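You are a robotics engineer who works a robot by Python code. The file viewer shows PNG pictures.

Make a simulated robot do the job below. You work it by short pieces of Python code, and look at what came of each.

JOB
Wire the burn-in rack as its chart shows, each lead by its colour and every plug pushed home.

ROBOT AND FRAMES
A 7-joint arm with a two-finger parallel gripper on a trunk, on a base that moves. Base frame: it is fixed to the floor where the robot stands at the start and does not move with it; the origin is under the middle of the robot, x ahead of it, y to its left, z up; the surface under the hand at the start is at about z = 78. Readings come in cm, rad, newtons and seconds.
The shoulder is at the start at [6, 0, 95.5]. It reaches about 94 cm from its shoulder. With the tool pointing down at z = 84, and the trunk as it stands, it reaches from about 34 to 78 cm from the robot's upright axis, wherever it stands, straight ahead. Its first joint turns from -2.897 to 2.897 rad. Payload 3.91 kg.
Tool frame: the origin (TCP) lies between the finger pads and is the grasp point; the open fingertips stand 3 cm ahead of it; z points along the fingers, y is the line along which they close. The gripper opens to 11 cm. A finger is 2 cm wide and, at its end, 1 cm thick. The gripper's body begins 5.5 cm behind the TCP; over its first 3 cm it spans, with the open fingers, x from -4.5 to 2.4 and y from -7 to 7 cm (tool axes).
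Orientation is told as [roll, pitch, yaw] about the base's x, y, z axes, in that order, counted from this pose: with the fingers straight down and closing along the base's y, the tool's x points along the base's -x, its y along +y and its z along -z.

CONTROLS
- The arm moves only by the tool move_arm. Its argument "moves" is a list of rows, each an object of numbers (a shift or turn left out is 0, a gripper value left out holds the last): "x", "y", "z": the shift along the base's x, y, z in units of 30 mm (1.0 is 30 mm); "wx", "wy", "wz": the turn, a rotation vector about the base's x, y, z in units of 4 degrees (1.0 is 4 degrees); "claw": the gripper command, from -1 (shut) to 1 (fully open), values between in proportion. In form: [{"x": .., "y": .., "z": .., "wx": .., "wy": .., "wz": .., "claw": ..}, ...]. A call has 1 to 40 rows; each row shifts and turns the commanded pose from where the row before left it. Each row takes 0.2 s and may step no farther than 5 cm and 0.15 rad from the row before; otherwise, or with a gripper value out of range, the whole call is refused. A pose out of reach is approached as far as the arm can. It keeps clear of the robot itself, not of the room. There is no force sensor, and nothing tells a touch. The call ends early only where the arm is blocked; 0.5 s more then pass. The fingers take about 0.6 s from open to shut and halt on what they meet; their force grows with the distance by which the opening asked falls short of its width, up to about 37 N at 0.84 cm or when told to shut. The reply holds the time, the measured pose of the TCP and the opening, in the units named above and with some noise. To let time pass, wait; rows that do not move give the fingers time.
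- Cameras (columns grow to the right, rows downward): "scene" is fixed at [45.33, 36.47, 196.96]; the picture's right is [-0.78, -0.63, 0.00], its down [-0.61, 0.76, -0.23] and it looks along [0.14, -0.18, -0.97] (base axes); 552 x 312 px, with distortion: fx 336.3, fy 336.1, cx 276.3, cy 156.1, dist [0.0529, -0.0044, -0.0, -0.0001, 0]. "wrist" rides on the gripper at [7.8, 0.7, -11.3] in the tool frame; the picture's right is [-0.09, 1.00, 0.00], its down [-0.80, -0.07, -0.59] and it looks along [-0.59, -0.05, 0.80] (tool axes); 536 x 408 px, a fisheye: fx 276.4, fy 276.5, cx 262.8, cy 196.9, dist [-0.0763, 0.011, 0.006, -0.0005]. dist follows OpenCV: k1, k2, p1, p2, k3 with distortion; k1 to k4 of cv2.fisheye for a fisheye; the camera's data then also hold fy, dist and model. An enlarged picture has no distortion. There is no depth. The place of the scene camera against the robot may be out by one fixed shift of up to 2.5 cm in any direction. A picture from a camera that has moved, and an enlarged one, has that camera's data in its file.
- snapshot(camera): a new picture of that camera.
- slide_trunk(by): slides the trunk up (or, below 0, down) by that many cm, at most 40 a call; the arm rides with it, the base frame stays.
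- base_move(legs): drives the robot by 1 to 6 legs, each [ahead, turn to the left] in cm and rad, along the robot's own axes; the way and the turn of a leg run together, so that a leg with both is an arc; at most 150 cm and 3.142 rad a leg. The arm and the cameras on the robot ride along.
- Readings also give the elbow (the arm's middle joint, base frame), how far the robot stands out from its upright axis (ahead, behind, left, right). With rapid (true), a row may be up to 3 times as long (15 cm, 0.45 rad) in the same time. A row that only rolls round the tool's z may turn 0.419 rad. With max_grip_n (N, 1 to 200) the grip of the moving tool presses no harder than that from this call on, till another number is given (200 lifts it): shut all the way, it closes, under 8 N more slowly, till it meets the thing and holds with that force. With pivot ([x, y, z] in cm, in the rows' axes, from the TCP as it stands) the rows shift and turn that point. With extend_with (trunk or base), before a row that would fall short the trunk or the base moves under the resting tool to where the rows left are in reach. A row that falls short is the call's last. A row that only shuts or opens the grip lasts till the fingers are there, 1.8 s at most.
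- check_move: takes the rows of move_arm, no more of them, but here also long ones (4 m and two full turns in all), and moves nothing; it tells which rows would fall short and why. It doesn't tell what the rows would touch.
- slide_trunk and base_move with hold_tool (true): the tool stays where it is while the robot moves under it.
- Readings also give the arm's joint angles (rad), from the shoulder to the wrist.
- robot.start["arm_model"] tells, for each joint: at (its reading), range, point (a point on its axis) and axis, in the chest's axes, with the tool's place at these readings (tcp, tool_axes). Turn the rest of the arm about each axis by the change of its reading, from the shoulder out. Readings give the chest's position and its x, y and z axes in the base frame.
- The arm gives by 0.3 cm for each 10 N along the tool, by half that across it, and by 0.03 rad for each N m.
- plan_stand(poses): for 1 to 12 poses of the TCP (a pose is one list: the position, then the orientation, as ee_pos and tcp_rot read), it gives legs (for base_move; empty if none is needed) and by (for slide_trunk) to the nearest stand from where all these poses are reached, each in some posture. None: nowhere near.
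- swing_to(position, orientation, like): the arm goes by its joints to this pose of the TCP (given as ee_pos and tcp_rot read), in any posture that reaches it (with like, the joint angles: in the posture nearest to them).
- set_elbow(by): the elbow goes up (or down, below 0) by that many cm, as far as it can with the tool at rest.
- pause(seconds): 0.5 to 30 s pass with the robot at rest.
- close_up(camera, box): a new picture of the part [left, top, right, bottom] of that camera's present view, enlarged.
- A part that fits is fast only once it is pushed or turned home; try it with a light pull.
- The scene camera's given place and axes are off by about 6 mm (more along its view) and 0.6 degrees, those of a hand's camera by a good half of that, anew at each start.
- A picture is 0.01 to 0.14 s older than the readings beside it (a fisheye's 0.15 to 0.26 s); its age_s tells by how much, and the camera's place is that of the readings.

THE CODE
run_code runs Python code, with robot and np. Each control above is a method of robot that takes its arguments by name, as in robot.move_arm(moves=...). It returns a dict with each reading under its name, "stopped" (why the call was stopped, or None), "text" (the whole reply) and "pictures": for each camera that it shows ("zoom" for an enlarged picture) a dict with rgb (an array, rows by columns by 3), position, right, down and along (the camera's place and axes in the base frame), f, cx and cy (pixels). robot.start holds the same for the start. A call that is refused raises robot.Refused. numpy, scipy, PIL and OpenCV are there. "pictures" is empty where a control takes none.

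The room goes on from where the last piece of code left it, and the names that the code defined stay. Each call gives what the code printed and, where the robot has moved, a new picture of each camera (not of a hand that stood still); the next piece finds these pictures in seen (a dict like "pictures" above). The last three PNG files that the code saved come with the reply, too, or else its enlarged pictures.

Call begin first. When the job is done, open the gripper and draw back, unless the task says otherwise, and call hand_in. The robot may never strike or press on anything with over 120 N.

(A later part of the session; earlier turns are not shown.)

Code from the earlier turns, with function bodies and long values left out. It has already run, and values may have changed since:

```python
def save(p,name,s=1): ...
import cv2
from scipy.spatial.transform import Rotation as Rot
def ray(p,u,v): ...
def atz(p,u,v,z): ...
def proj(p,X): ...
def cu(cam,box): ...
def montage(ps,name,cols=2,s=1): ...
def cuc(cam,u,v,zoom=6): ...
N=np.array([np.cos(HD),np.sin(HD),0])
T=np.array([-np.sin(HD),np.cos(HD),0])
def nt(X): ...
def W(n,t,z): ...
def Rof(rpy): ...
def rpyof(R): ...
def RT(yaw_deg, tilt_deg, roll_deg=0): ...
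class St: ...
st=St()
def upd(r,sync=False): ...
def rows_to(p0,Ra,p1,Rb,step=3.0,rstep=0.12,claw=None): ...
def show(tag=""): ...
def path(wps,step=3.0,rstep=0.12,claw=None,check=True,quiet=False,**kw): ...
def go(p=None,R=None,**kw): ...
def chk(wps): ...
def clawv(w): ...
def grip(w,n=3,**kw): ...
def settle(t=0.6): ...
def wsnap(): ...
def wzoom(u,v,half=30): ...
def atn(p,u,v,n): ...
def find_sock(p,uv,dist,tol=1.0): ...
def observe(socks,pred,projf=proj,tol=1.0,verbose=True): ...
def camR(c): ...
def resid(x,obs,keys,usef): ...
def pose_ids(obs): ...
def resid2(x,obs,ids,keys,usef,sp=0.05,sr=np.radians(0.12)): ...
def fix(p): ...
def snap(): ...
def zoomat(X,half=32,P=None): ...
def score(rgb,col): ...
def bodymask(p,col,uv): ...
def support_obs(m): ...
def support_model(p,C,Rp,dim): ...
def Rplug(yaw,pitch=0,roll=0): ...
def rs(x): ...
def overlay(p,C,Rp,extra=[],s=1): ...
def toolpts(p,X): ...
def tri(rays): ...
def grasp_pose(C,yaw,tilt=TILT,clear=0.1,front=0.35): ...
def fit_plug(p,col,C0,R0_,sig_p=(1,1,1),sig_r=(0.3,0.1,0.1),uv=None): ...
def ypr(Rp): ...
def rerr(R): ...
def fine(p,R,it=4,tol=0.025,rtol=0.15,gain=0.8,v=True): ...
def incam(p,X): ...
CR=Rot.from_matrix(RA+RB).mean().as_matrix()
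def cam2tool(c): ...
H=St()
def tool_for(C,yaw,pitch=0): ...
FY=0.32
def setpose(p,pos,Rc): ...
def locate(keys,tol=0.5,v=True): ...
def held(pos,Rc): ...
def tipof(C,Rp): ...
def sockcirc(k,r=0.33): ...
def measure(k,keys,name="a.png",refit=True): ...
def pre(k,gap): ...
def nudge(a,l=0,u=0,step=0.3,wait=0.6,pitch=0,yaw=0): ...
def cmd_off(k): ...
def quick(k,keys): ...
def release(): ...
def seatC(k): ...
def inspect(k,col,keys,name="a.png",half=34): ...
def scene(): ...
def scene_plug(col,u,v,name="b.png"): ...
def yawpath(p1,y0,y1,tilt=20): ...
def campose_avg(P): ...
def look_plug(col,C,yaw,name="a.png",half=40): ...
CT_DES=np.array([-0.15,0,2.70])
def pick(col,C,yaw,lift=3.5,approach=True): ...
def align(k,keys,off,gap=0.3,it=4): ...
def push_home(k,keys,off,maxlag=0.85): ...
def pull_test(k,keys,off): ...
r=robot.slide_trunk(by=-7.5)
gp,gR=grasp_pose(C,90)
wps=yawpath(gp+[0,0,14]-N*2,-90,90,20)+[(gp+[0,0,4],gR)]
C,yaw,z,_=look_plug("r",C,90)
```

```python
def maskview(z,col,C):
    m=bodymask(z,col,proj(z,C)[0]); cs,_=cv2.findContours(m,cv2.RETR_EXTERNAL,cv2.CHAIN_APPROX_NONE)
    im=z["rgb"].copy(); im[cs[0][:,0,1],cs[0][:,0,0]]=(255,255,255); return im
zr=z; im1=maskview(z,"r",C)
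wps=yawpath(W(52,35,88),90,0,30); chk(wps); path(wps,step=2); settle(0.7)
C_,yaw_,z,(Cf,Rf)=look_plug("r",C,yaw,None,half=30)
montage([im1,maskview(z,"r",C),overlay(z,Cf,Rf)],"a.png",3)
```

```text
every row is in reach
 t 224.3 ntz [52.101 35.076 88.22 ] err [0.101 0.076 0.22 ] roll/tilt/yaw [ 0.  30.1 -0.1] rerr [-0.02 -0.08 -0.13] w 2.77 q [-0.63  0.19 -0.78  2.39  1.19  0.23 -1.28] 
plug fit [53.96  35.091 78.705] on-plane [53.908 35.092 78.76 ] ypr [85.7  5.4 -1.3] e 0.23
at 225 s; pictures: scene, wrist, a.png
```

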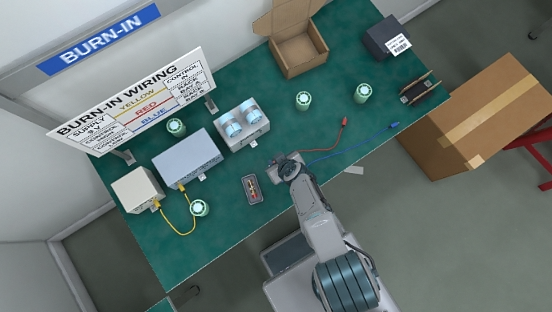

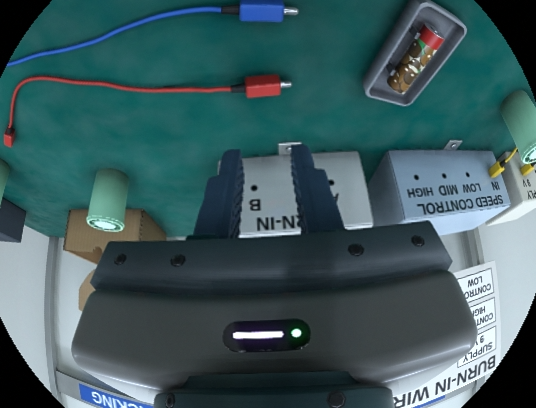

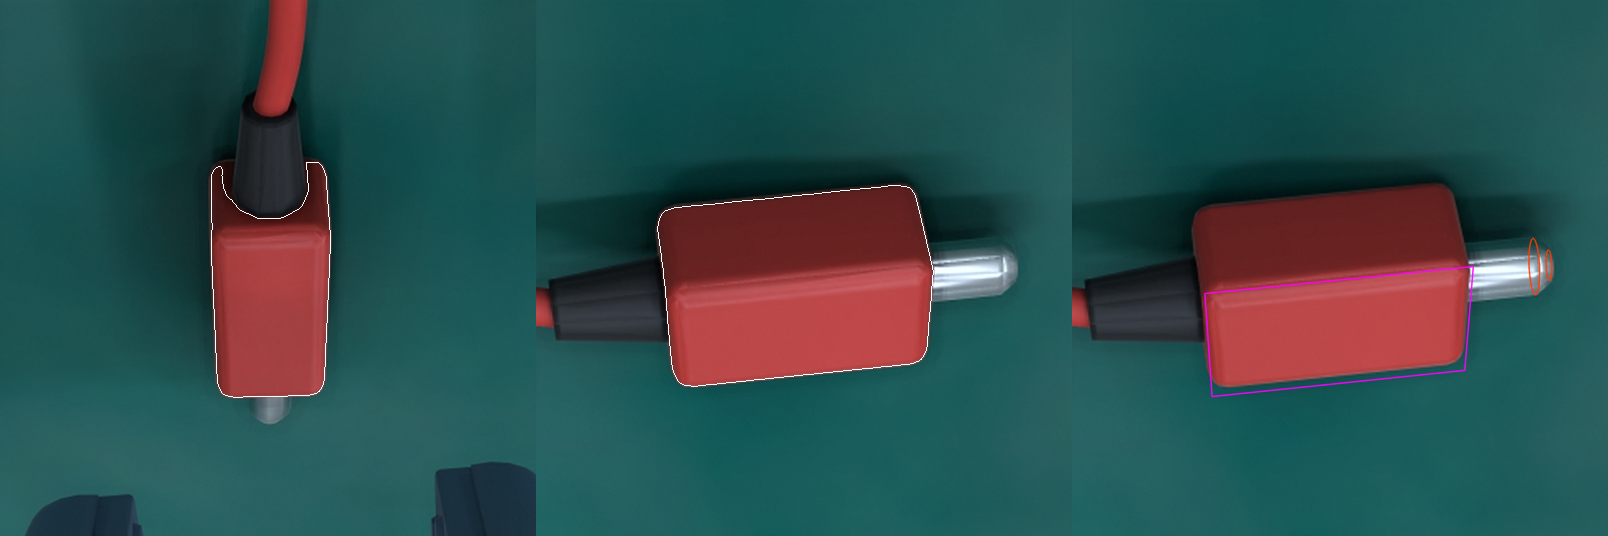

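```python
def score(rgb,col):
    a=rgb.astype(float); R_,G_,B_=a[...,0],a[...,1],a[...,2]
    if col=="y": return np.minimum(R_,G_)-B_-35
    if col=="r": return R_-np.maximum(G_,B_)-12
    if col=="b": return B_-1.7*G_-4
for zz in (zr,z):
    Cf,Rf,e=fit_plug(zz,"r",C,Rplug(np.radians(85.6)),sig_p=(2,2,2)); print(nt(Cf),ypr(Rf),e)
H.zc=78.76
def look_plug(col,C,yaw,name="a.png",half=40):
    P=snap(); pos,Rc=campose_avg(P); P=setpose(P,pos,Rc)
    uv=proj(P,C)[0]; z=setpose(fix(wzoom(uv[0],uv[1],half)),pos,Rc)
    C1,Rp1,e=fit_plug(z,col,C,Rplug(np.radians(yaw)),sig_p=(2,2,2),sig_r=(0.3,0.2,0.3))
    d=C1-pos; C2=pos+d*(H.zc-pos[2])/d[2]
    y=ypr(Rp1); y[0]=yaw+((y[0]-yaw+180)%360-180)
    print("plug fit",nt(C1),"on-plane",nt(C2),"ypr",y.round(1),"e",round(e,2))
    if name: save({"rgb":overlay(z,C1,Rp1)},name)
    return C2,y[0],z,(C1,Rp1)
def pick(col,C,yaw,pitch=0,lift=3.5,approach=True,bias=0.1):
    tilt=20-pitch; H.zc=78.76+1.15*abs(np.sin(np.radians(pitch)))
    def gpose(C,yaw):
        R=RT(yaw,tilt); return C-R@CT_DES,R
    if approach:
        gp,gR=gpose(C,yaw)
        go(gp+[0,0,1.8],gR,step=1.0,quiet=True); settle(0.6)
        C,yaw,z,_=look_plug(col,C,yaw,None)
        gp,gR=gpose(C,yaw)
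        path([(gp+[0,0,1.2],gR),(gp+[0,0,0.15],gR)],step=0.4); settle(0.6)
    for it in range(3):
        Ca,ya,zo,(Co,Ro)=look_plug(col,C,yaw,None)
        cm=incam(zo,Co); cm=cm*((cm[2]-bias)+incam(zo,Ca)[2])/2/cm[2]
        ct=cam2tool(cm); d=st.R@(ct-CT_DES)
        print("open: in cam",incam(zo,Co),"plane",incam(zo,Ca),"tool",ct,"corr",nt(d))
        if np.abs(d).max()<0.08 or it==2: break
        d[2]=max(d[2],-0.35)
        go(st.cp+d*0.9,None,step=0.3,quiet=True); settle(0.6)
    grip(1.8,2); grip(0,4); settle(0.5)
    Cb,yb,zc,(Cc,Rc_)=look_plug(col,C,yaw,None)
    print("shut: in cam",incam(zc,Cc),"plane",incam(zc,Cb))
    dep=(incam(zo,Ca)[2]+incam(zc,Cb)[2]+2*(incam(zo,Co)[2]-bias-0.05))/4
    c=incam(zc,Cc); H.col=col; H.cc=c*dep/c[2]
    H.Rc=camR(zc).T@Rplug(np.radians(yb),np.radians(pitch)); H.ct=cam2tool(H.cc); H.Rt=CR@H.Rc
    print("H.cc",H.cc,"ct",H.ct)
    go(st.cp+[0,0,lift],None,step=1.0); settle(0.5)
    P=snap(); C4,R4=held(P["position"],camR(P)); z4=zoomat(C4,40,P); C5,R5,e=fit_plug(z4,col,C4,R4,sig_p=(.5,.5,.5))
    print("lifted: in cam",incam(z4,C5),ypr(R5).round(1),"model",ypr(R4).round(1),round(e,2))
    montage([overlay(zo,Co,Ro),overlay(z4,C4,R4),maskview(zo,col,Co),maskview(z4,col,C4)],"a.png")
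    return yb
C=W(53.93,35.12,78.86)
gp,gR=grasp_pose(C,85.6,15)
wps=yawpath(gp+[0,0,5],0,85.6,15); chk(wps); path(wps,step=2)
yb=pick("r",C,85.6,pitch=5.2)
```

```text
[53.955 35.186 78.774] [85.711  4.945 -0.605] 0.17165586696005042
[53.879 35.091 78.784] [85.808  5.192 -1.667] 0.17654616206007964
every row is in reach
 t 228.4 ntz [53.963 34.63  86.75 ] err [0.094 0.308 0.273] roll/tilt/yaw [ 0.  14.7 85.5] rerr [-0.26  0.1  -0.07] w 2.77 q [-0.33  0.46 -0.64  1.99  0.65  0.96 -2.24] 
plug fit [53.895 35.217 78.736] on-plane [53.885 35.112 78.864] ypr [85.7  4.8 -0.3] e 0.21
 t 231.5 ntz [53.893 34.484 81.87 ] err [0.07  0.204 0.284] roll/tilt/yaw [ 0.2 14.8 85.5] rerr [ 0.04  0.16 -0.14] w 2.77 q [-0.29  0.55 -0.59  2.02  0.75  0.87 -2.35] 
plug fit [53.908 35.264 78.767] on-plane [53.898 35.173 78.864] ypr [85.6  4.3 -0.4] e 0.31
open: in cam [ 0.319 -2.289 16.565] plane [ 0.317 -2.27  16.432] tool [0.002 0.065 3.057] corr [-0.069 -0.051 -0.384]
plug fit [53.908 35.177 78.746] on-plane [53.895 35.063 78.864] ypr [85.6  4.6 -0.5] e 0.26
open: in cam [ 0.238 -2.072 16.343] plane [ 0.235 -2.051 16.179] tool [-0.024 -0.019  2.737] corr [ 0.011 -0.113 -0.068]
plug fit [53.914 35.199 78.775] on-plane [53.904 35.112 78.864] ypr [85.7  4.3 -0.5] e 0.27
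open: in cam [ 0.253 -1.95  16.402] plane [ 0.251 -1.935 16.278] tool [-0.167 -0.016  2.73 ] corr [ 0.018  0.023 -0.025]
grip t 235.4 ntz [53.818 34.387 81.61 ] err [0.047 0.256 0.4  ] roll/tilt/yaw [-0.  14.7 86. ] rerr [-0.07  0.03  0.27] w 1.77 q [-0.28  0.56 -0.58  2.02  0.75  0.86 -2.36] 
grip t 236.6 ntz [53.818 34.387 81.61 ] err [0.047 0.256 0.4  ] roll/tilt/yaw [-0.  14.7 86. ] rerr [-0.07  0.03  0.27] w 1.19 q [-0.28  0.56 -0.58  2.02  0.75  0.86 -2.36] 
plug fit [53.897 35.122 78.806] on-plane [53.891 35.065 78.864] ypr [85.8  4.4 -0.3] e 0.39
shut: in cam [ 0.262 -1.95  16.367] plane [ 0.261 -1.94  16.286]
H.cc [ 0.26  -1.938 16.267] ct [-0.153 -0.006  2.713]
 t 238.3 ntz [53.747 34.481 85.24 ] err [-0.023  0.349  0.53 ] roll/tilt/yaw [-0.  14.7 86. ] rerr [-0.07  0.03  0.27] w 1.19 q [-0.31  0.49 -0.61  2.    0.68  0.92 -2.29] 
lifted: in cam [ 0.264 -1.962 16.472] [85.8  3.5 -0.1] model [85.7  5.2  0.1] 0.32
at 239 s; pictures: scene, wrist, a.png
```

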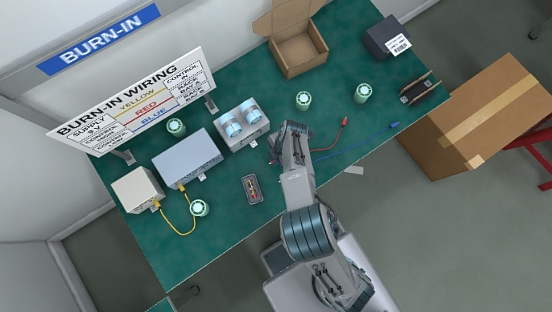

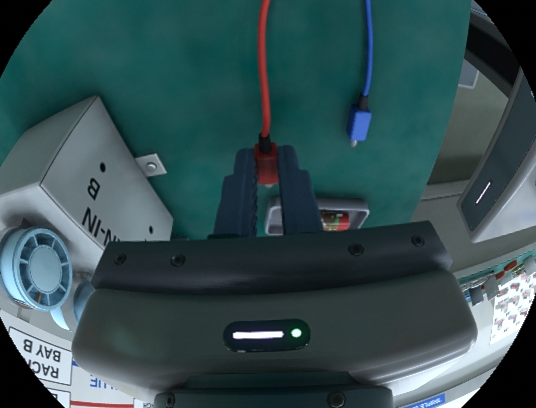

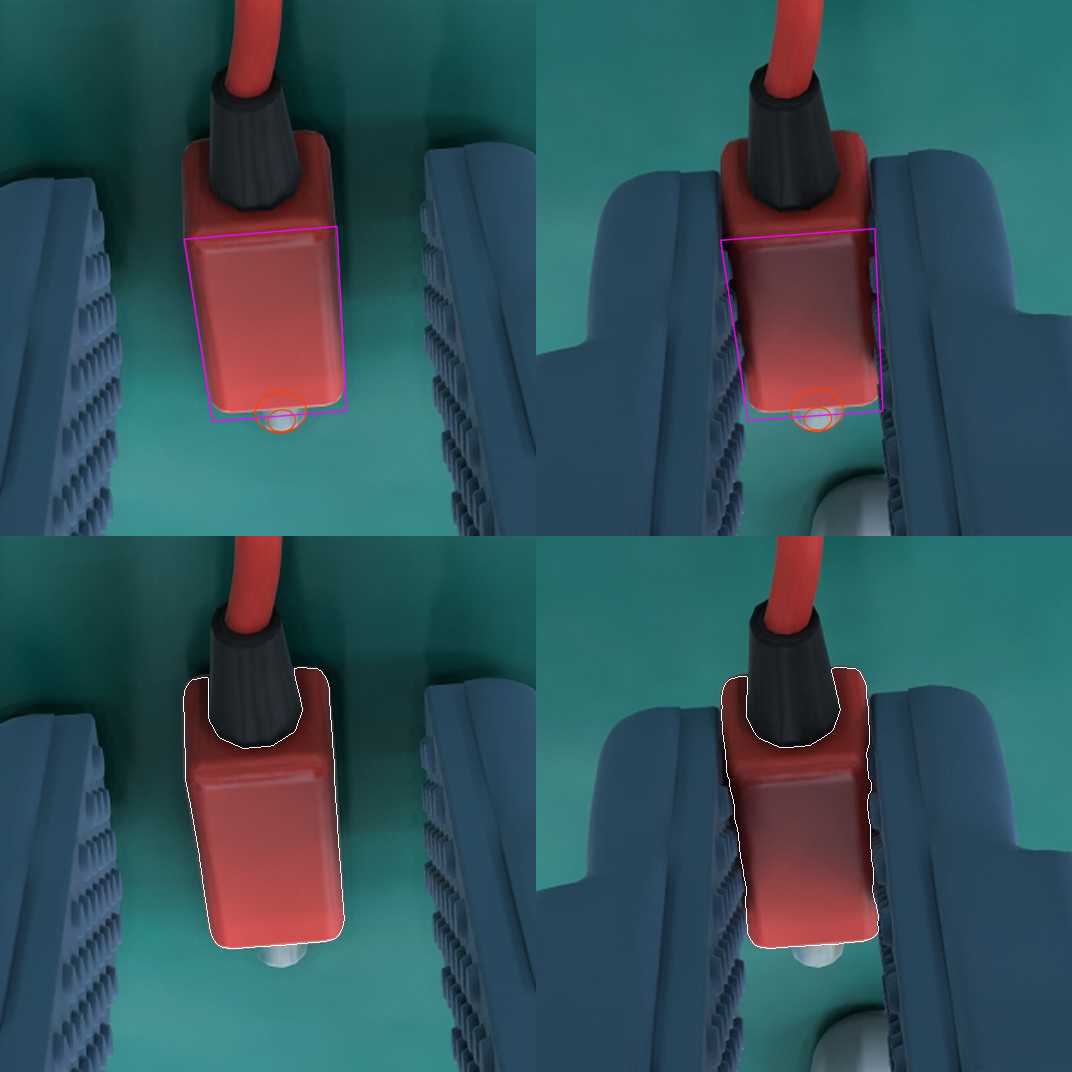

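```python
wps=[tool_for(W(56,44,84.5),70),tool_for(W(57.5,50.5,84.5),35),tool_for(W(59.5,52.5,83.5),FY),pre("HIGH",1.3)]
chk(wps+[pre("HIGH",-1.6)])
path(wps,step=1.2,rstep=0.1); settle(0.7)
KK=["LOW","MID","A","B"]
off,C,Rp=measure("HIGH",["HIGH"]+KK)
```

```text
every row is in reach
 t 244.3 ntz [60.638 51.959 85.01 ] err [0.241 0.114 0.379] roll/tilt/yaw [ 0.1 19.9  0.6] rerr [0.07 0.03 0.11] w 1.19 q [-1.05  0.63 -0.94  2.    0.9   0.54 -0.5 ] 
  locate [('HIGH', np.float64(0.51), np.float64(0.65)), ('LOW', np.float64(0.5), np.float64(0.72)), ('MID', np.float64(0.53), np.float64(0.68)), ('A', np.float64(0.49), np.float64(0.73)), ('B', np.float64(0.44), np.float64(0.79))] shift [ 0.047 -0.033  0.001] rot [-0.01 -0.03 -0.02] res [ 0.3 -0.6 -0.2  0.4  0.1  0.1 -0.2 -0.3  0.1  0.4]
tip offset (along,left,up) [-1.097  0.1    0.348] plug ypr [ 0.41  0.01 -0.03] refit dC [ 0.135 -0.003 -0.124] ypr [ 0.9 -1.6 -0.1] e 0.48 dtip [ 0.134  0.016 -0.06 ]
at 245 s; pictures: scene, wrist, a.png
```

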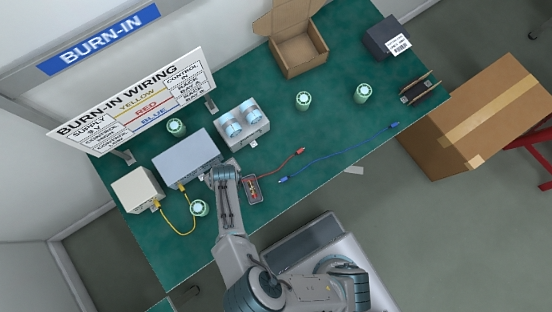

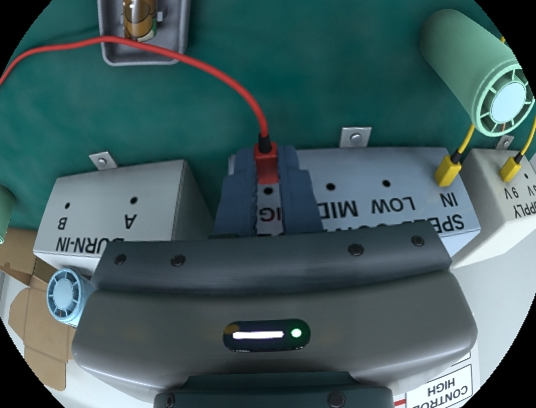

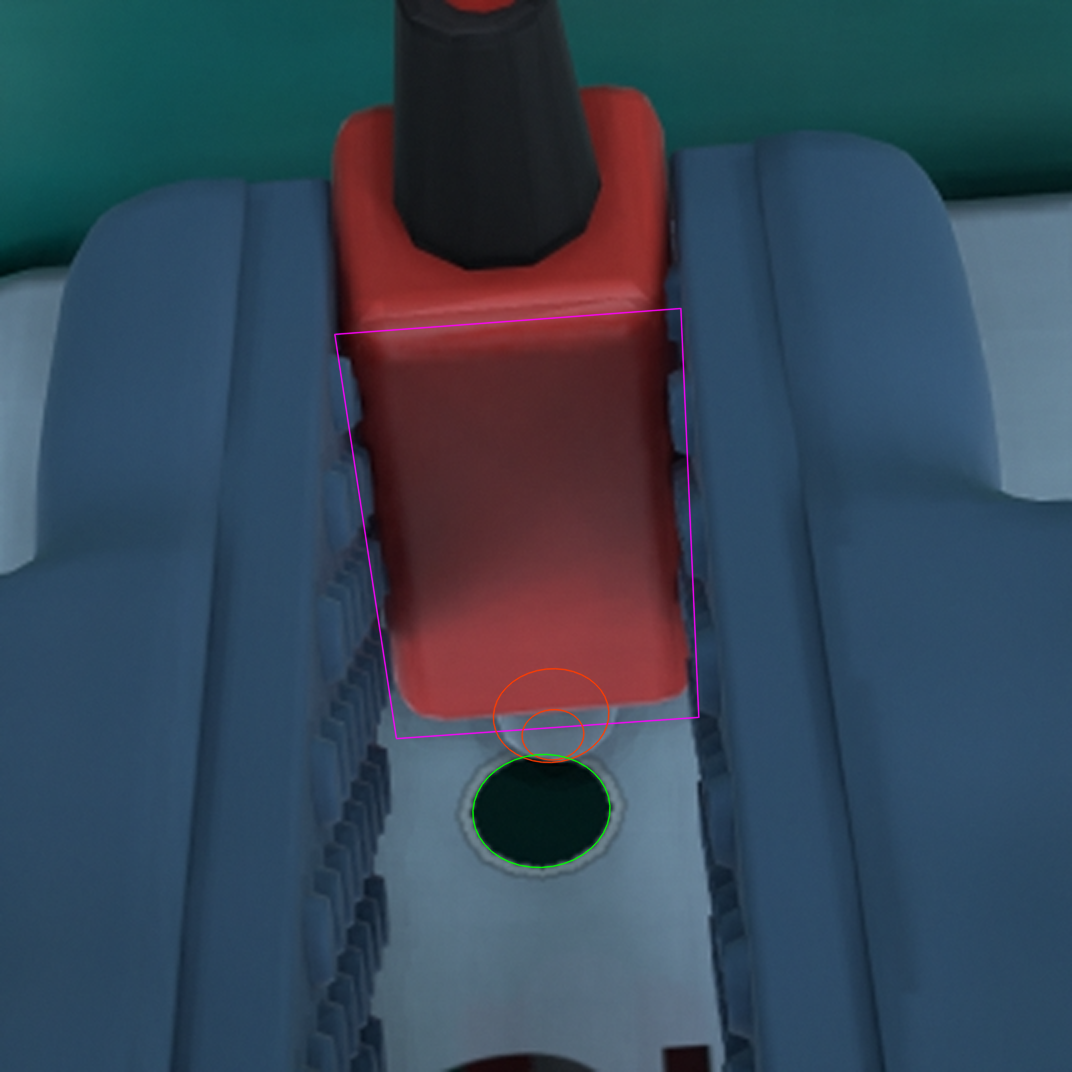

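```python
def push_home(k,keys,off,maxlag=0.85):
    last=off[0]; turned=0
    for i in range(10):
        lag=cmd_off(k)[0]-last-H.lag0
        if lag>maxlag: print("lag limit"); break
        pt=-0.25 if turned>-0.5 else 0; turned+=pt
        nudge(0.22,0,-0.02 if pt else 0,pitch=pt); off=quick(k,keys)
        if off[0]>0.78 and off[0]-last<0.025 and cmd_off(k)[0]-off[0]-H.lag0>0.45: print("bottomed"); break
        last=off[0]
    H.turned=turned
    return off
def pull_test(k,keys,off):
    home=off[0]
    nudge(home+0.03+H.lag0-cmd_off(k)[0],pitch=-H.turned); quick(k,keys)
    nudge(-0.23); o=quick(k,keys); print("pull moved",round(home-o[0],3))
    nudge(0.55); quick(k,keys); nudge(-0.3); o=quick(k,keys); return o
def start_in(k,keys,off):
    off=align(k,keys,off); H.lag0=cmd_off(k)[0]-off[0]; print("lag0",H.lag0)
    measure(k,keys,"a.png")
    nudge(-0.03-off[0]); quick(k,keys)
    nudge(0.3); off,_,_=measure(k,keys,"b.png"); print(cmd_off(k)); return off
off=start_in("HIGH",KK,off)
```

```text
n 4 off [-0.396 -0.044 -0.01 ] cmd [-0.503 -0.1   -0.348] ypr [ 0.44 -0.04 -0.03]
  n 4 off [-0.335  0.056 -0.026] cmd [-0.453 -0.065 -0.34 ] ypr [ 0.42 -0.04 -0.04]
  n 4 off [-0.25   0.012  0.055] cmd [-0.418 -0.11  -0.319] ypr [ 0.41  0.   -0.05]
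  n 4 off [-0.298 -0.053  0.042] cmd [-0.468 -0.12  -0.363] ypr [ 0.41 -0.03 -0.05]
lag0 -0.16987158654866186
  locate [('LOW', np.float64(0.5), np.float64(0.73)), ('MID', np.float64(0.52), np.float64(0.69)), ('A', np.float64(0.49), np.float64(0.73)), ('B', np.float64(0.43), np.float64(0.81))] shift [0.135 0.006 0.062] rot [-0.02  0.04  0.01] res [ 0.3  0.3 -0.4 -0.4  0.1  0.3  0.  -0.2]
tip offset (along,left,up) [-0.298 -0.053  0.042] plug ypr [ 0.41 -0.03 -0.05] refit dC [ 0.121 -0.002 -0.112] ypr [ 0.9 -1.6 -0.1] e 0.55 dtip [ 0.12   0.016 -0.053]
  n 4 off [-0.093  0.007 -0.054] cmd [-0.2   -0.12  -0.363] ypr [ 0.31 -0.1  -0.14]
  locate [('LOW', np.float64(0.5), np.float64(0.73)), ('MID', np.float64(0.52), np.float64(0.69)), ('A', np.float64(0.48), np.float64(0.73)), ('B', np.float64(0.43), np.float64(0.81))] shift [ 0.133 -0.021  0.085] rot [-0.01  0.07  0.06] res [-0.1  0.1  0.2  0.1 -0.5 -0.4  0.4  0.2]
tip offset (along,left,up) [ 0.162 -0.024 -0.005] plug ypr [ 0.36  0.1  -0.07] refit dC [ 0.123 -0.003 -0.099] ypr [ 0.7 -2.7 -0. ] e 0.51 dtip [0.12  0.01  0.011]
[ 0.1   -0.12  -0.363]
at 253 s; pictures: scene, wrist, a.png, b.png
```

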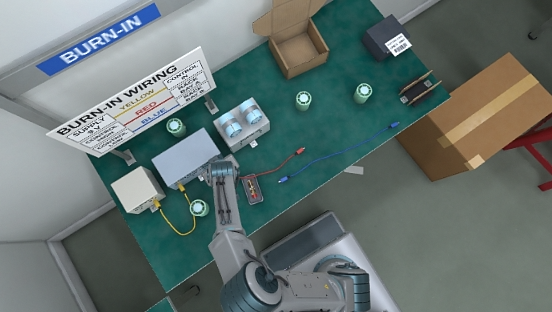

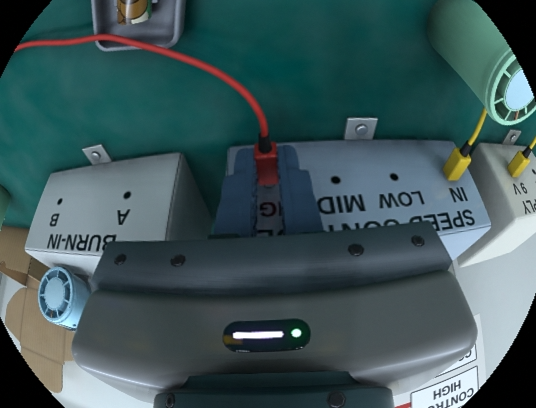

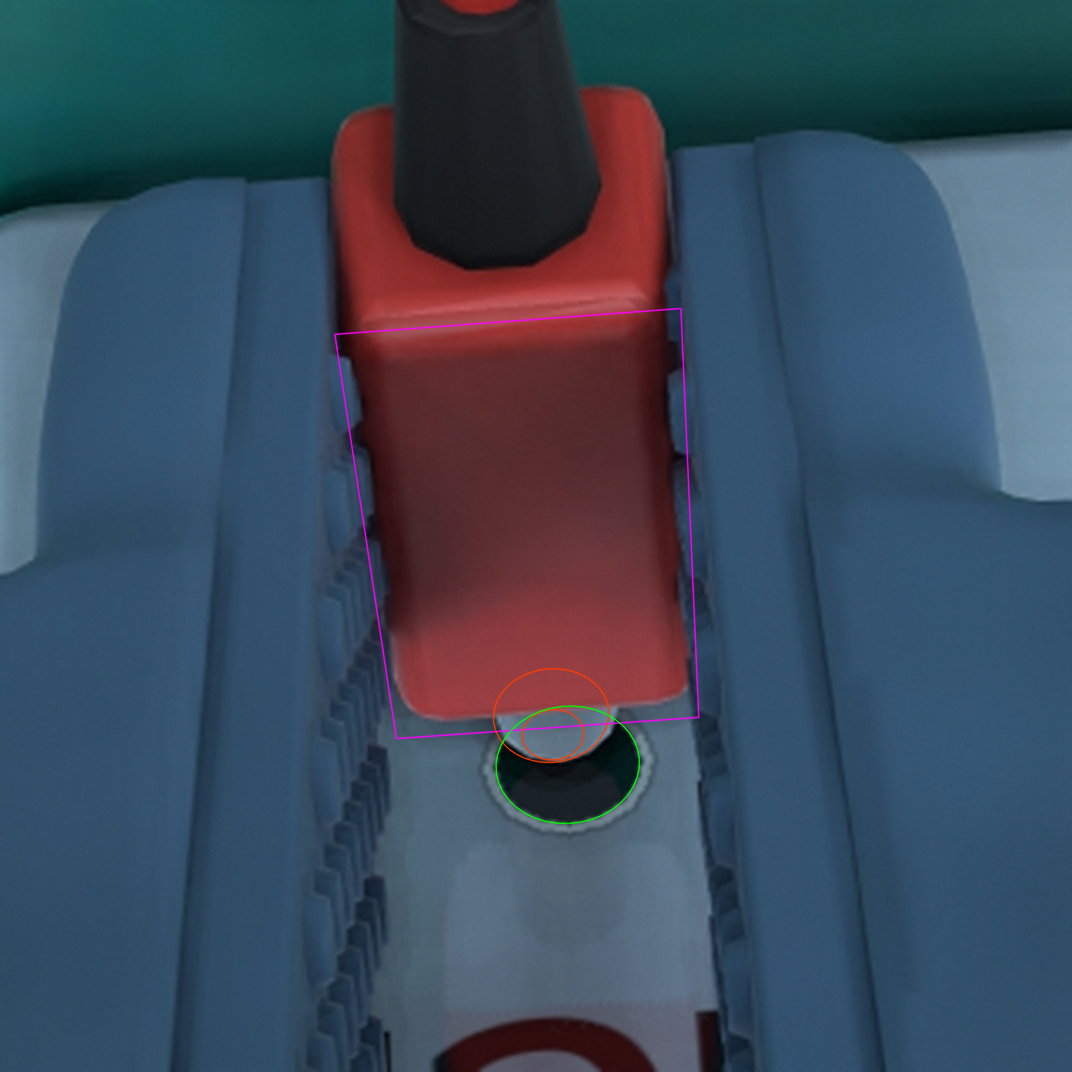

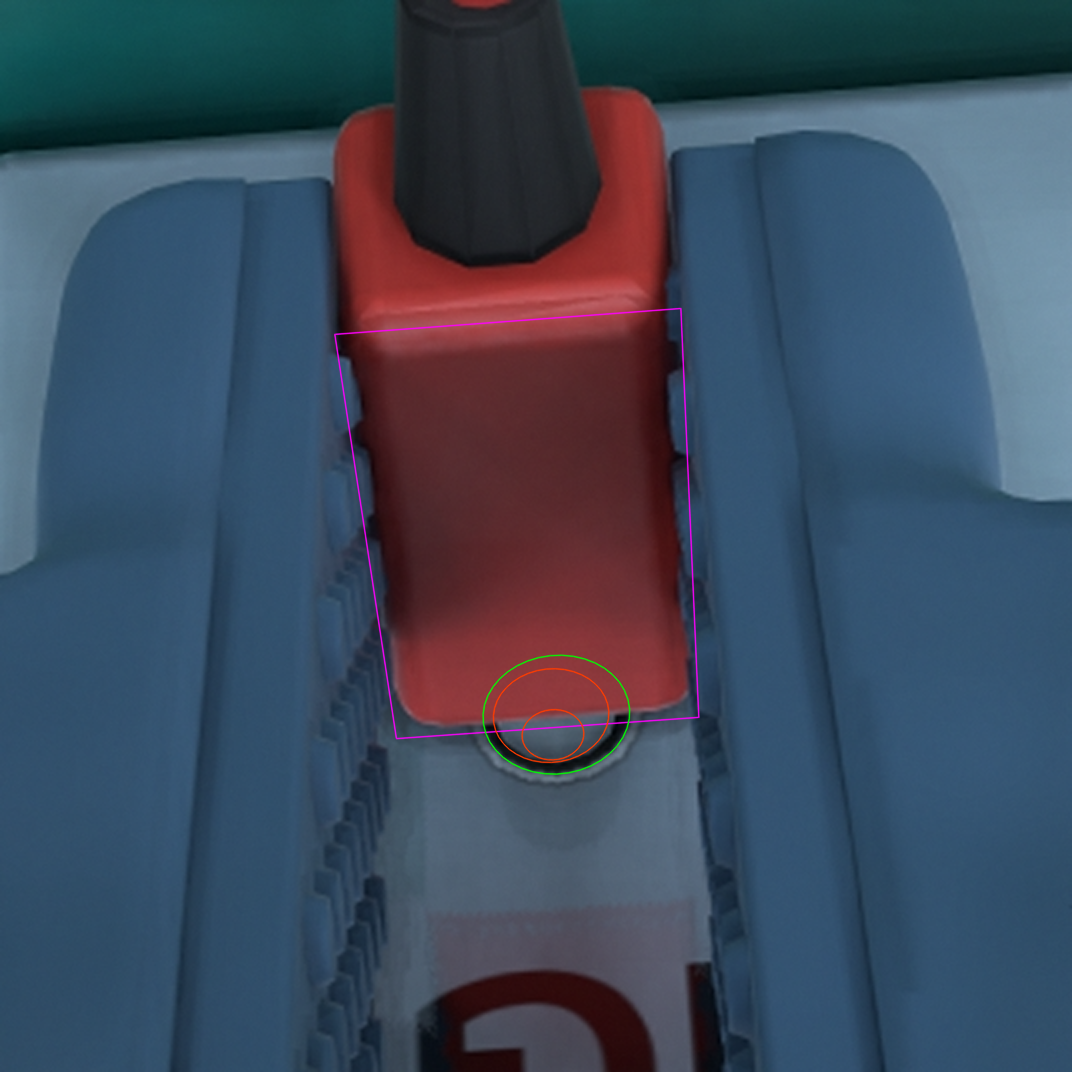

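```python
off=push_home("HIGH",KK,off)
measure("HIGH",KK,"a.png")
if off[0]>0.8: off=pull_test("HIGH",KK,off)
```

```text
n 4 off [ 0.277 -0.026 -0.004] cmd [ 0.32 -0.12 -0.38] ypr [ 0.43  0.2  -0.02]
  n 4 off [ 0.392 -0.022 -0.002] cmd [ 0.54  -0.12  -0.397] ypr [ 0.35 -0.03  0.1 ]
  n 4 off [ 0.49  -0.022 -0.004] cmd [ 0.76  -0.12  -0.397] ypr [0.3  0.2  0.12]
  n 4 off [ 0.85  -0.018  0.002] cmd [ 0.98  -0.12  -0.397] ypr [ 0.32 -0.08  0.11]
  n 4 off [ 0.87  -0.022  0.001] cmd [ 1.2   -0.12  -0.397] ypr [0.25 0.18 0.15]
bottomed
  locate [('LOW', np.float64(0.48), np.float64(0.73)), ('MID', np.float64(0.5), np.float64(0.68)), ('A', np.float64(0.47), np.float64(0.72)), ('B', np.float64(0.41), np.float64(0.81))] shift [-0.01  -0.032  0.129] rot [-0.01  0.06 -0.02] res [-0.   0.1  0.3  0.  -0.6 -0.3  0.4  0.3]
tip offset (along,left,up) [ 0.87  -0.022  0.   ] plug ypr [0.25 0.18 0.15] refit dC [ 0.142 -0.003 -0.114] ypr [ 0.7 -2.7  0.3] e 0.56 dtip [ 0.14   0.013 -0.003]
  n 4 off [ 0.866 -0.022  0.003] cmd [ 0.73  -0.12  -0.403] ypr [0.43 0.29 0.04]
  n 4 off [ 0.869 -0.018  0.003] cmd [ 0.5   -0.12  -0.403] ypr [0.43 0.09 0.  ]
pull moved 0.001
  n 4 off [ 0.871 -0.017 -0.002] cmd [ 1.05  -0.12  -0.403] ypr [ 0.48  0.7  -0.  ]
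  n 4 off [ 0.873 -0.016  0.   ] cmd [ 0.75  -0.12  -0.403] ypr [ 0.38  0.2  -0.01]
at 263 s; pictures: scene, wrist, a.png
```

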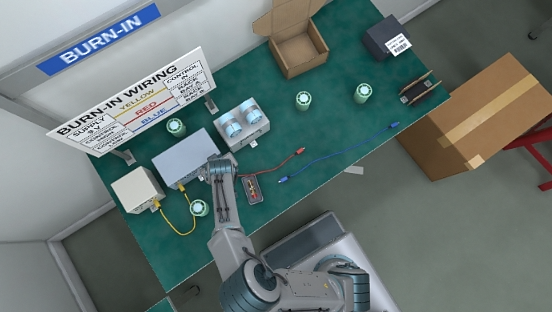

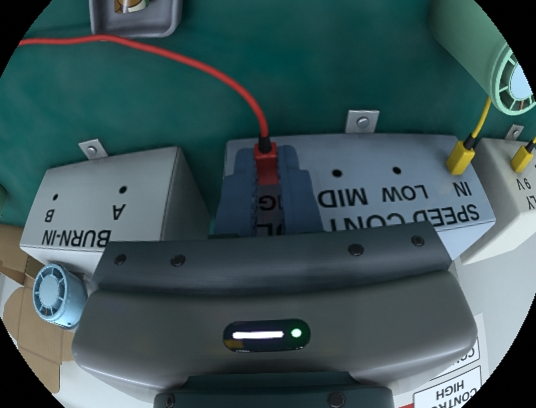

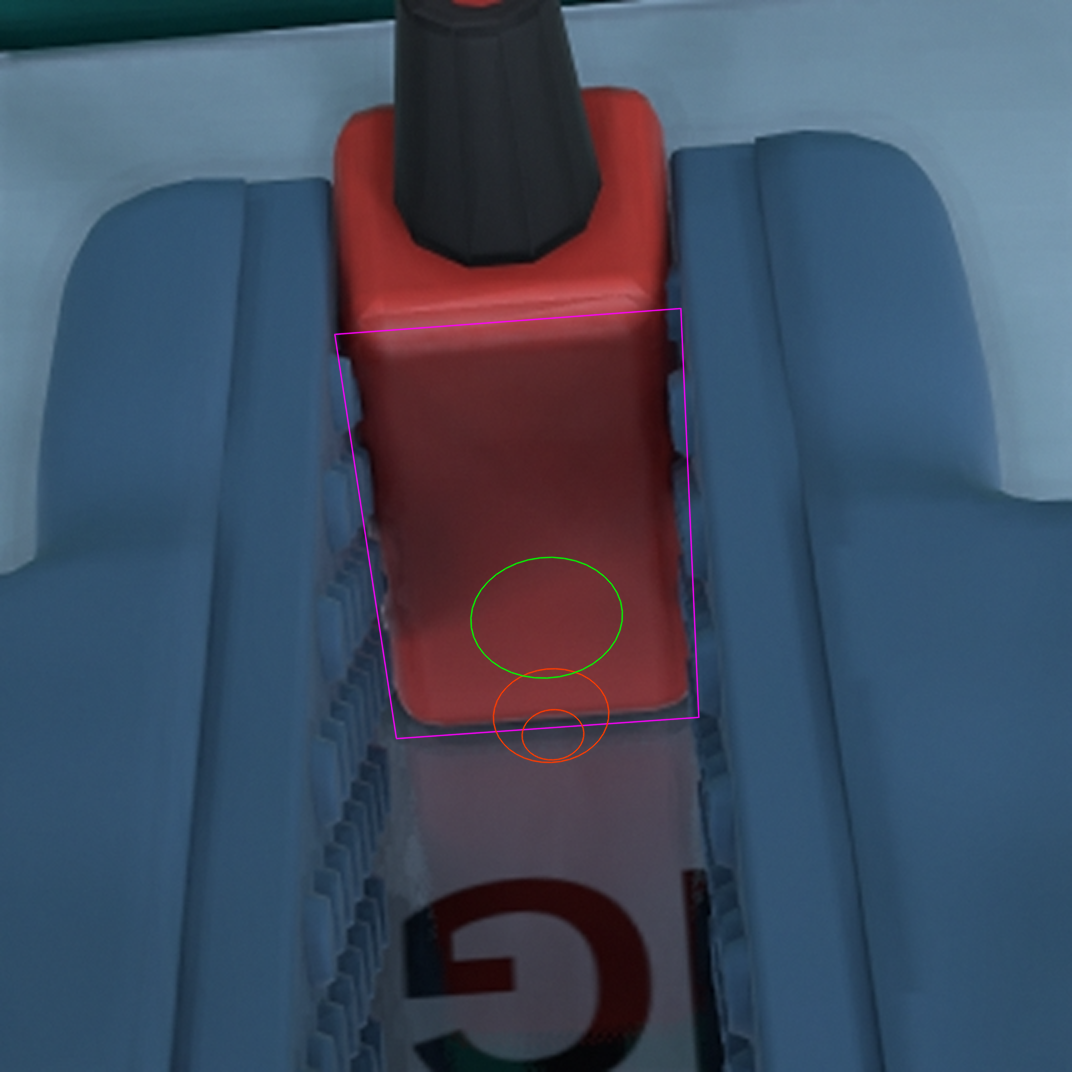

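```python
release()
z=inspect("HIGH","r",KK,"b.png")
C,a=scene_plug("r",301,151,"c.png")
yaw=a if a<0 else a-180
H.zc=78.8
wps=[(W(54,40,95),None),(W(C@N-2.5,C@T,88.5),RT(0,30))]
chk(wps); path(wps,step=2.5); settle(0.7)
C,yaw,z,(Cf,Rf)=look_plug("r",C,yaw,"a.png",half=30)
```

```text
grip t 264.5 ntz [62.476 51.967 84.52 ] err [0.028 0.231 0.293] roll/tilt/yaw [-0.2 19.7  0.6] rerr [-0.13  0.33  0.01] w 2.77 q [-1.    0.67 -0.91  1.93  0.89  0.57 -0.49] 
 t 267.0 ntz [61.142 51.988 92.7  ] err [0.194 0.26  0.473] roll/tilt/yaw [-0.1 19.7  0.6] rerr [-0.04  0.24  0.05] w 2.77 q [-1.16  0.56 -1.1   1.9   0.71  0.72 -0.34] 
  locate [('LOW', np.float64(0.42), np.float64(0.7)), ('MID', np.float64(0.43), np.float64(0.68)), ('A', np.float64(0.41), np.float64(0.7)), ('B', np.float64(0.38), np.float64(0.74))] shift [ 0.076 -0.021  0.125] rot [-0.03  0.    0.  ] res [-0.2 -0.6  0.4  0.8 -0.3 -0.   0.1 -0.1]
HIGH fit minus seated (along,left,up) [-0.011 -0.017 -0.008] [ 0.8 -1.2 -0.3] 0.21
scene plug [52.673 24.185 78.75 ] axis 91.5 or -88.5
every row is in reach
 t 270.7 ntz [50.324 24.609 88.78 ] err [0.151 0.424 0.28 ] roll/tilt/yaw [-0.2 30.   0.2] rerr [-0.2   0.04  0.1 ] w 2.77 q [-0.4   0.25 -0.9   2.34  1.24  0.46 -1.6 ] 
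plug fit [52.314 25.066 78.595] on-plane [52.128 25.063 78.8  ] ypr [-87.9   1.8  -2.2] e 0.27
at 271 s; pictures: scene, wrist, b.png, c.png, a.png
```

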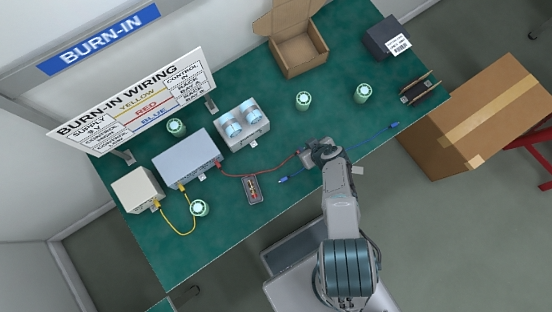

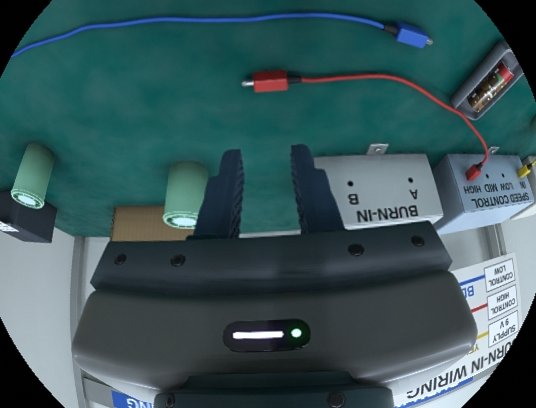

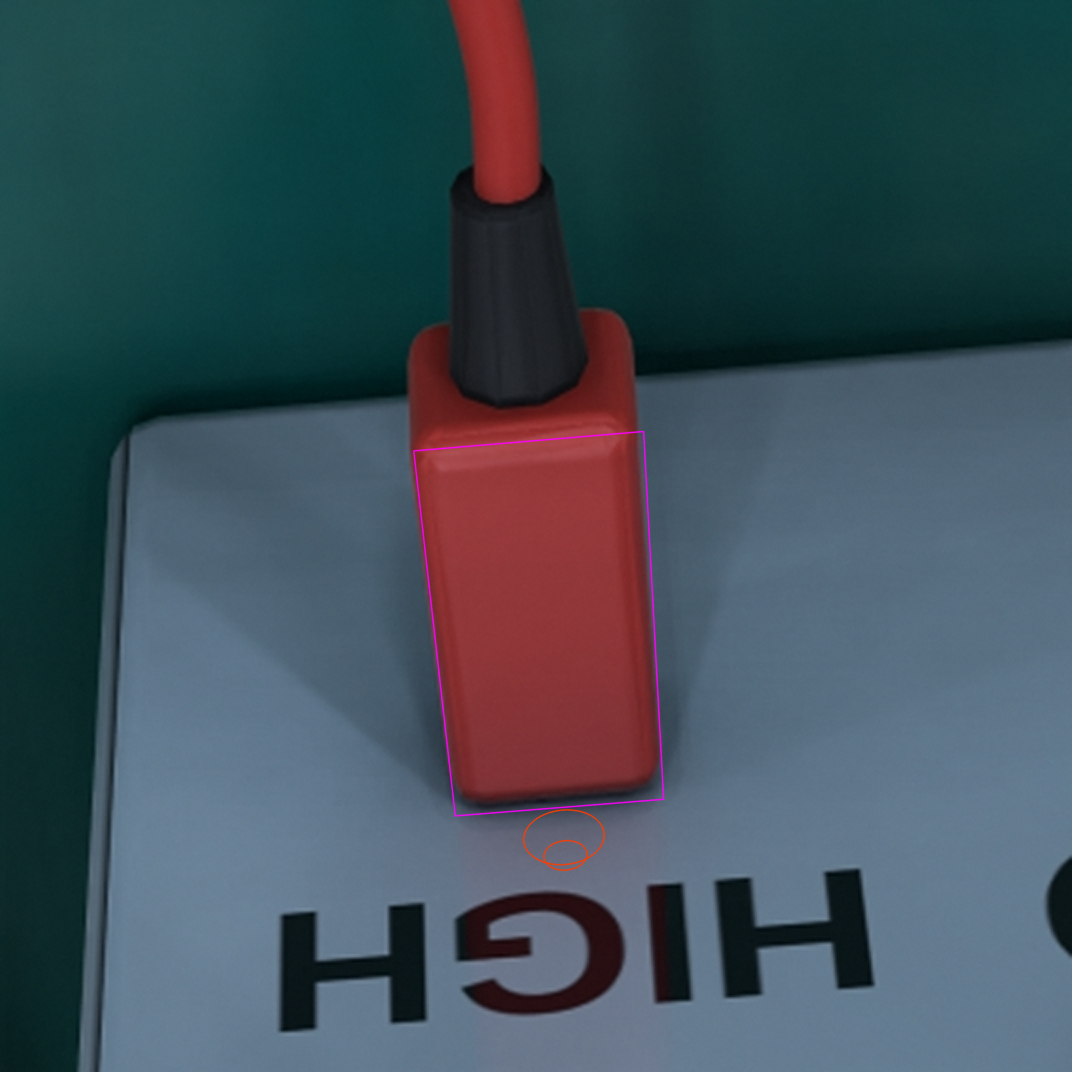

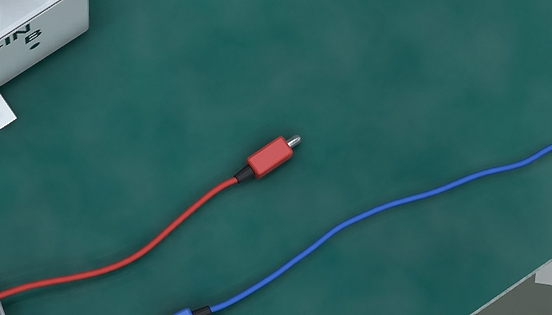

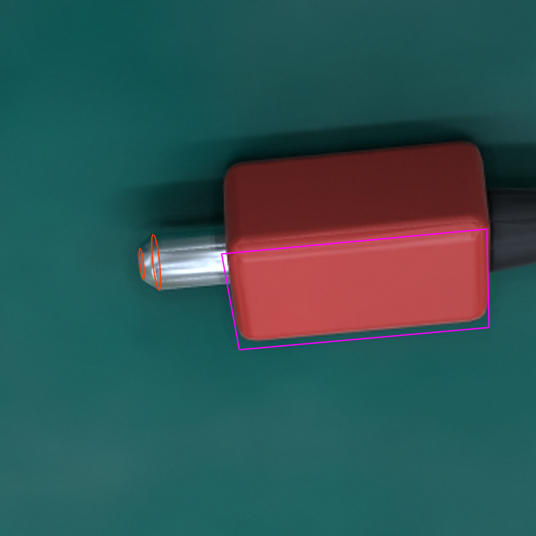

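```python
C=W(52.2,25.06,78.8)
gp,gR=grasp_pose(C,-87.9,18.5)
wps=yawpath(gp+[0,0,5],0,-87.9,18.5); chk(wps+[(gp,gR)]); path(wps,step=2)
yb=pick("r",C,-87.9,pitch=1.5)
```

```text
every row is in reach
 t 274.8 ntz [52.123 26.351 86.79 ] err [-0.042  0.333  0.368] roll/tilt/yaw [  0.1  18.6 -87.6] rerr [-0.13 -0.02  0.35] w 2.77 q [-0.9   0.99 -1.48  2.07  0.92  0.94  0.49] 
plug fit [52.376 25.102 78.639] on-plane [52.372 25.244 78.79 ] ypr [-89.7  -0.3  -0.2] e 0.26
 t 277.9 ntz [52.242 26.544 81.76 ] err [-0.124  0.301  0.307] roll/tilt/yaw [  0.2  18.7 -89.3] rerr [-0.23 -0.16  0.39] w 2.77 q [-0.86  1.04 -1.37  2.09  1.01  0.87  0.49] 
plug fit [52.371 25.013 78.572] on-plane [52.375 25.253 78.79 ] ypr [-89.4  -0.9   0.4] e 0.2
open: in cam [ 0.266 -2.237 16.93 ] plane [ 0.261 -2.195 16.609] tool [-0.204 -0.006  3.237] corr [-0.001 -0.224 -0.492]
plug fit [52.395 24.994 78.615] on-plane [52.398 25.189 78.79 ] ypr [-89.4  -1.    0.5] e 0.21
open: in cam [ 0.276 -2.102 16.578] plane [ 0.272 -2.069 16.318] tool [-0.118  0.011  2.902] corr [ 0.011 -0.034 -0.201]
plug fit [52.42  24.989 78.617] on-plane [52.423 25.182 78.79 ] ypr [-89.5  -1.2   0.2] e 0.24
open: in cam [ 0.318 -2.012 16.477] plane [ 0.313 -1.98  16.219] tool [-0.135  0.051  2.768] corr [ 0.051 -0.007 -0.069]
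grip t 281.9 ntz [52.253 26.234 81.42 ] err [-0.122  0.223  0.463] roll/tilt/yaw [  0.   18.7 -89.3] rerr [-0.17  0.05  0.32] w 1.8 q [-0.85  1.05 -1.36  2.09  1.02  0.86  0.48] 
grip t 283.1 ntz [52.25  26.243 81.4  ] err [-0.125  0.233  0.443] roll/tilt/yaw [  0.   18.7 -89.3] rerr [-0.17  0.05  0.32] w 1.15 q [-0.85  1.05 -1.36  2.09  1.02  0.86  0.48] 
plug fit [52.356 25.019 78.66 ] on-plane [52.359 25.166 78.79 ] ypr [-89.3  -1.5   0.2] e 0.3
shut: in cam [ 0.252 -1.972 16.434] plane [ 0.249 -1.949 16.239]
H.cc [ 0.25  -1.953 16.278] ct [-0.146 -0.016  2.731]
 t 284.8 ntz [52.346 26.272 84.92 ] err [-0.029  0.262  0.463] roll/tilt/yaw [  0.   18.7 -89.3] rerr [-0.17  0.05  0.32] w 1.15 q [-0.88  1.01 -1.43  2.07  0.94  0.92  0.52] 
lifted: in cam [ 0.258 -1.98  16.521] [-89.2  -2.4   0.4] model [-89.3   1.5  -0.1] 0.26
at 285 s; pictures: scene, wrist, a.png
```

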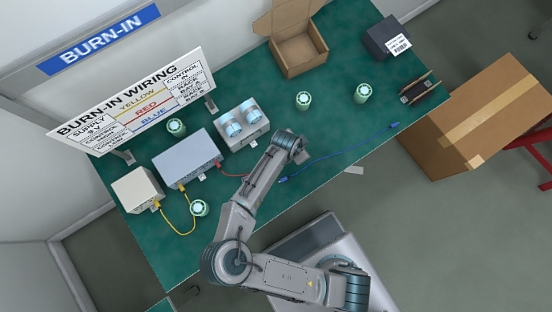

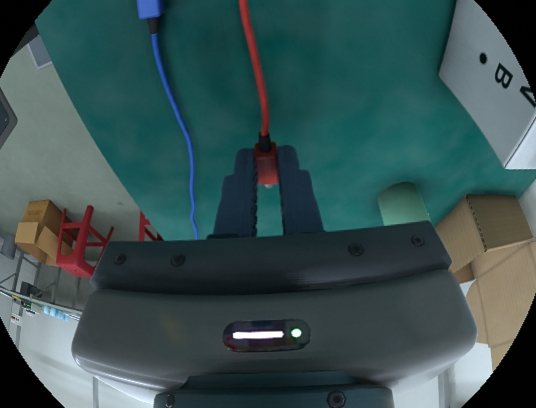

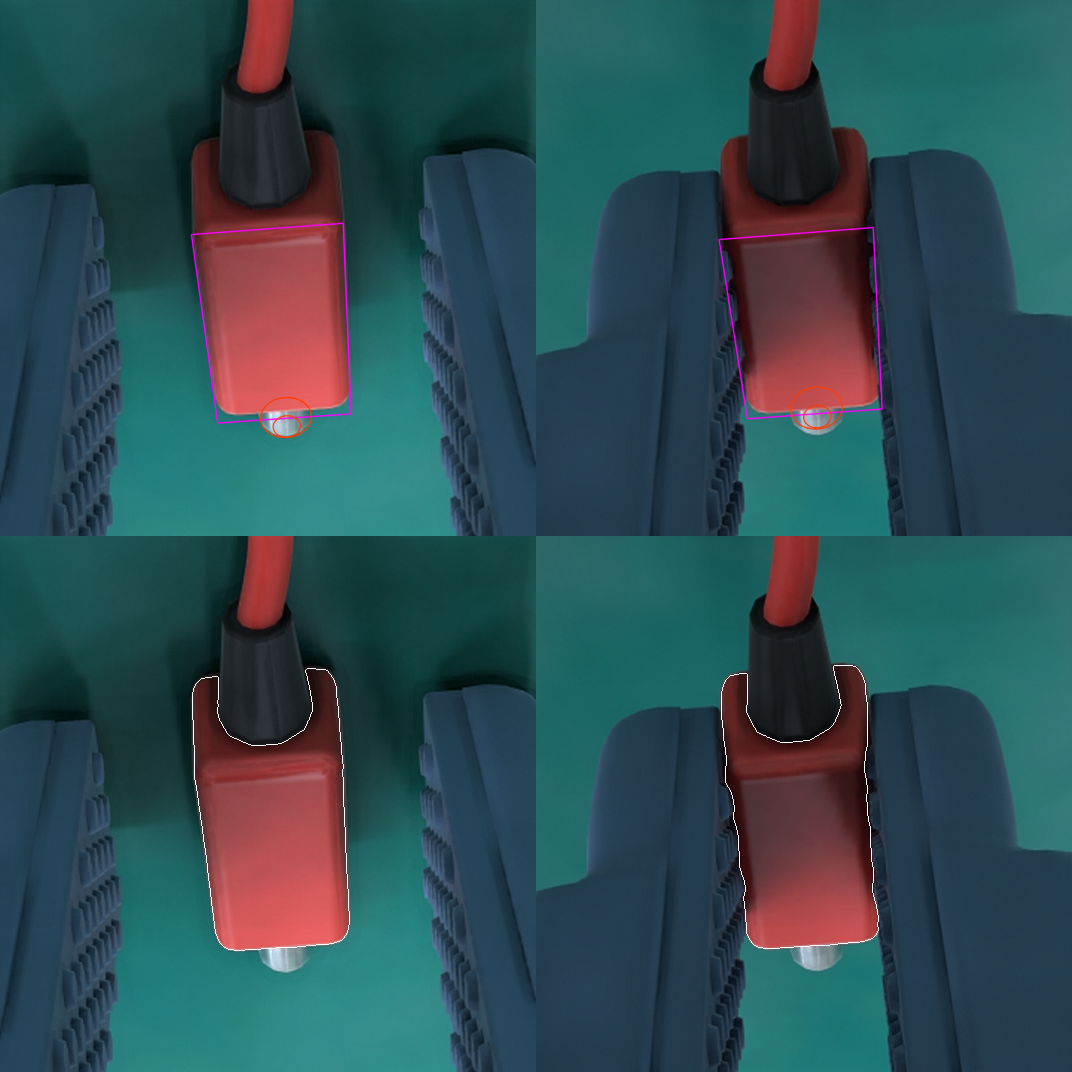

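```python
def adjust(dpitch=0,dep=None):
    H.Rc=H.Rc@Rot.from_rotvec([0,np.radians(dpitch),0]).as_matrix()
    if dep: H.cc=H.cc*dep/H.cc[2]
    H.ct=cam2tool(H.cc); H.Rt=CR@H.Rc
adjust(-1.8,16.31)
print(st.r["elbow"])
wps=[tool_for(W(52,30,84.5),-55),tool_for(W(54,36,85),-15),tool_for(W(58,40.5,84.5),FY)]
chk(wps); path(wps,step=1.2,rstep=0.1); print(st.r["elbow"])
r=robot.set_elbow(by=6); upd(r); show(); print(r["text"])
```

```text
[51.43, 48.28, 115.13]
every row is in reach
 t 289.5 ntz [57.039 40.747 87.28 ] err [0.061 0.24  0.213] roll/tilt/yaw [ 0.1 18.1  0.3] rerr [0.04 0.24 0.04] w 1.15 q [-0.94  0.51 -1.06  2.13  0.9   0.6  -0.78] 
[39.82, 43.76, 127.6]
 t 290.9 ntz [57.057 40.721 87.3  ] err [0.08  0.214 0.233] roll/tilt/yaw [ 0.1 18.2  0.3] rerr [ 0.01  0.13 -0.01] w 1.15 q [-0.51  0.33 -0.5   2.13  0.39  0.43 -0.34] 
time_s: 290.9
ee_pos: [66.47, 22.26, 87.3]
tcp_rot: [0.001, -0.318, -0.292]
gripper_width: 1.15
joint angles: [-0.508, 0.332, -0.501, 2.126, 0.389, 0.429, -0.34]
elbow: [36.72, 36.22, 130.42]
out of reach, approached as far as the arm can: row 1
trunk travel left (down, up): [-40.0, 21.0]
robot x, y, heading: [15.94, 37.45, -0.354]
stands out: [55.4, 25.9, 25.8, 25.8]
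chest position: [15.54, 37.56, 95.5]
chest axes: [[0.9376, -0.3476, -0.0001], [0.3476, 0.9376, 0.0003], [0.0, -0.0003, 1.0]]
at 291 s; pictures: scene, wrist
```

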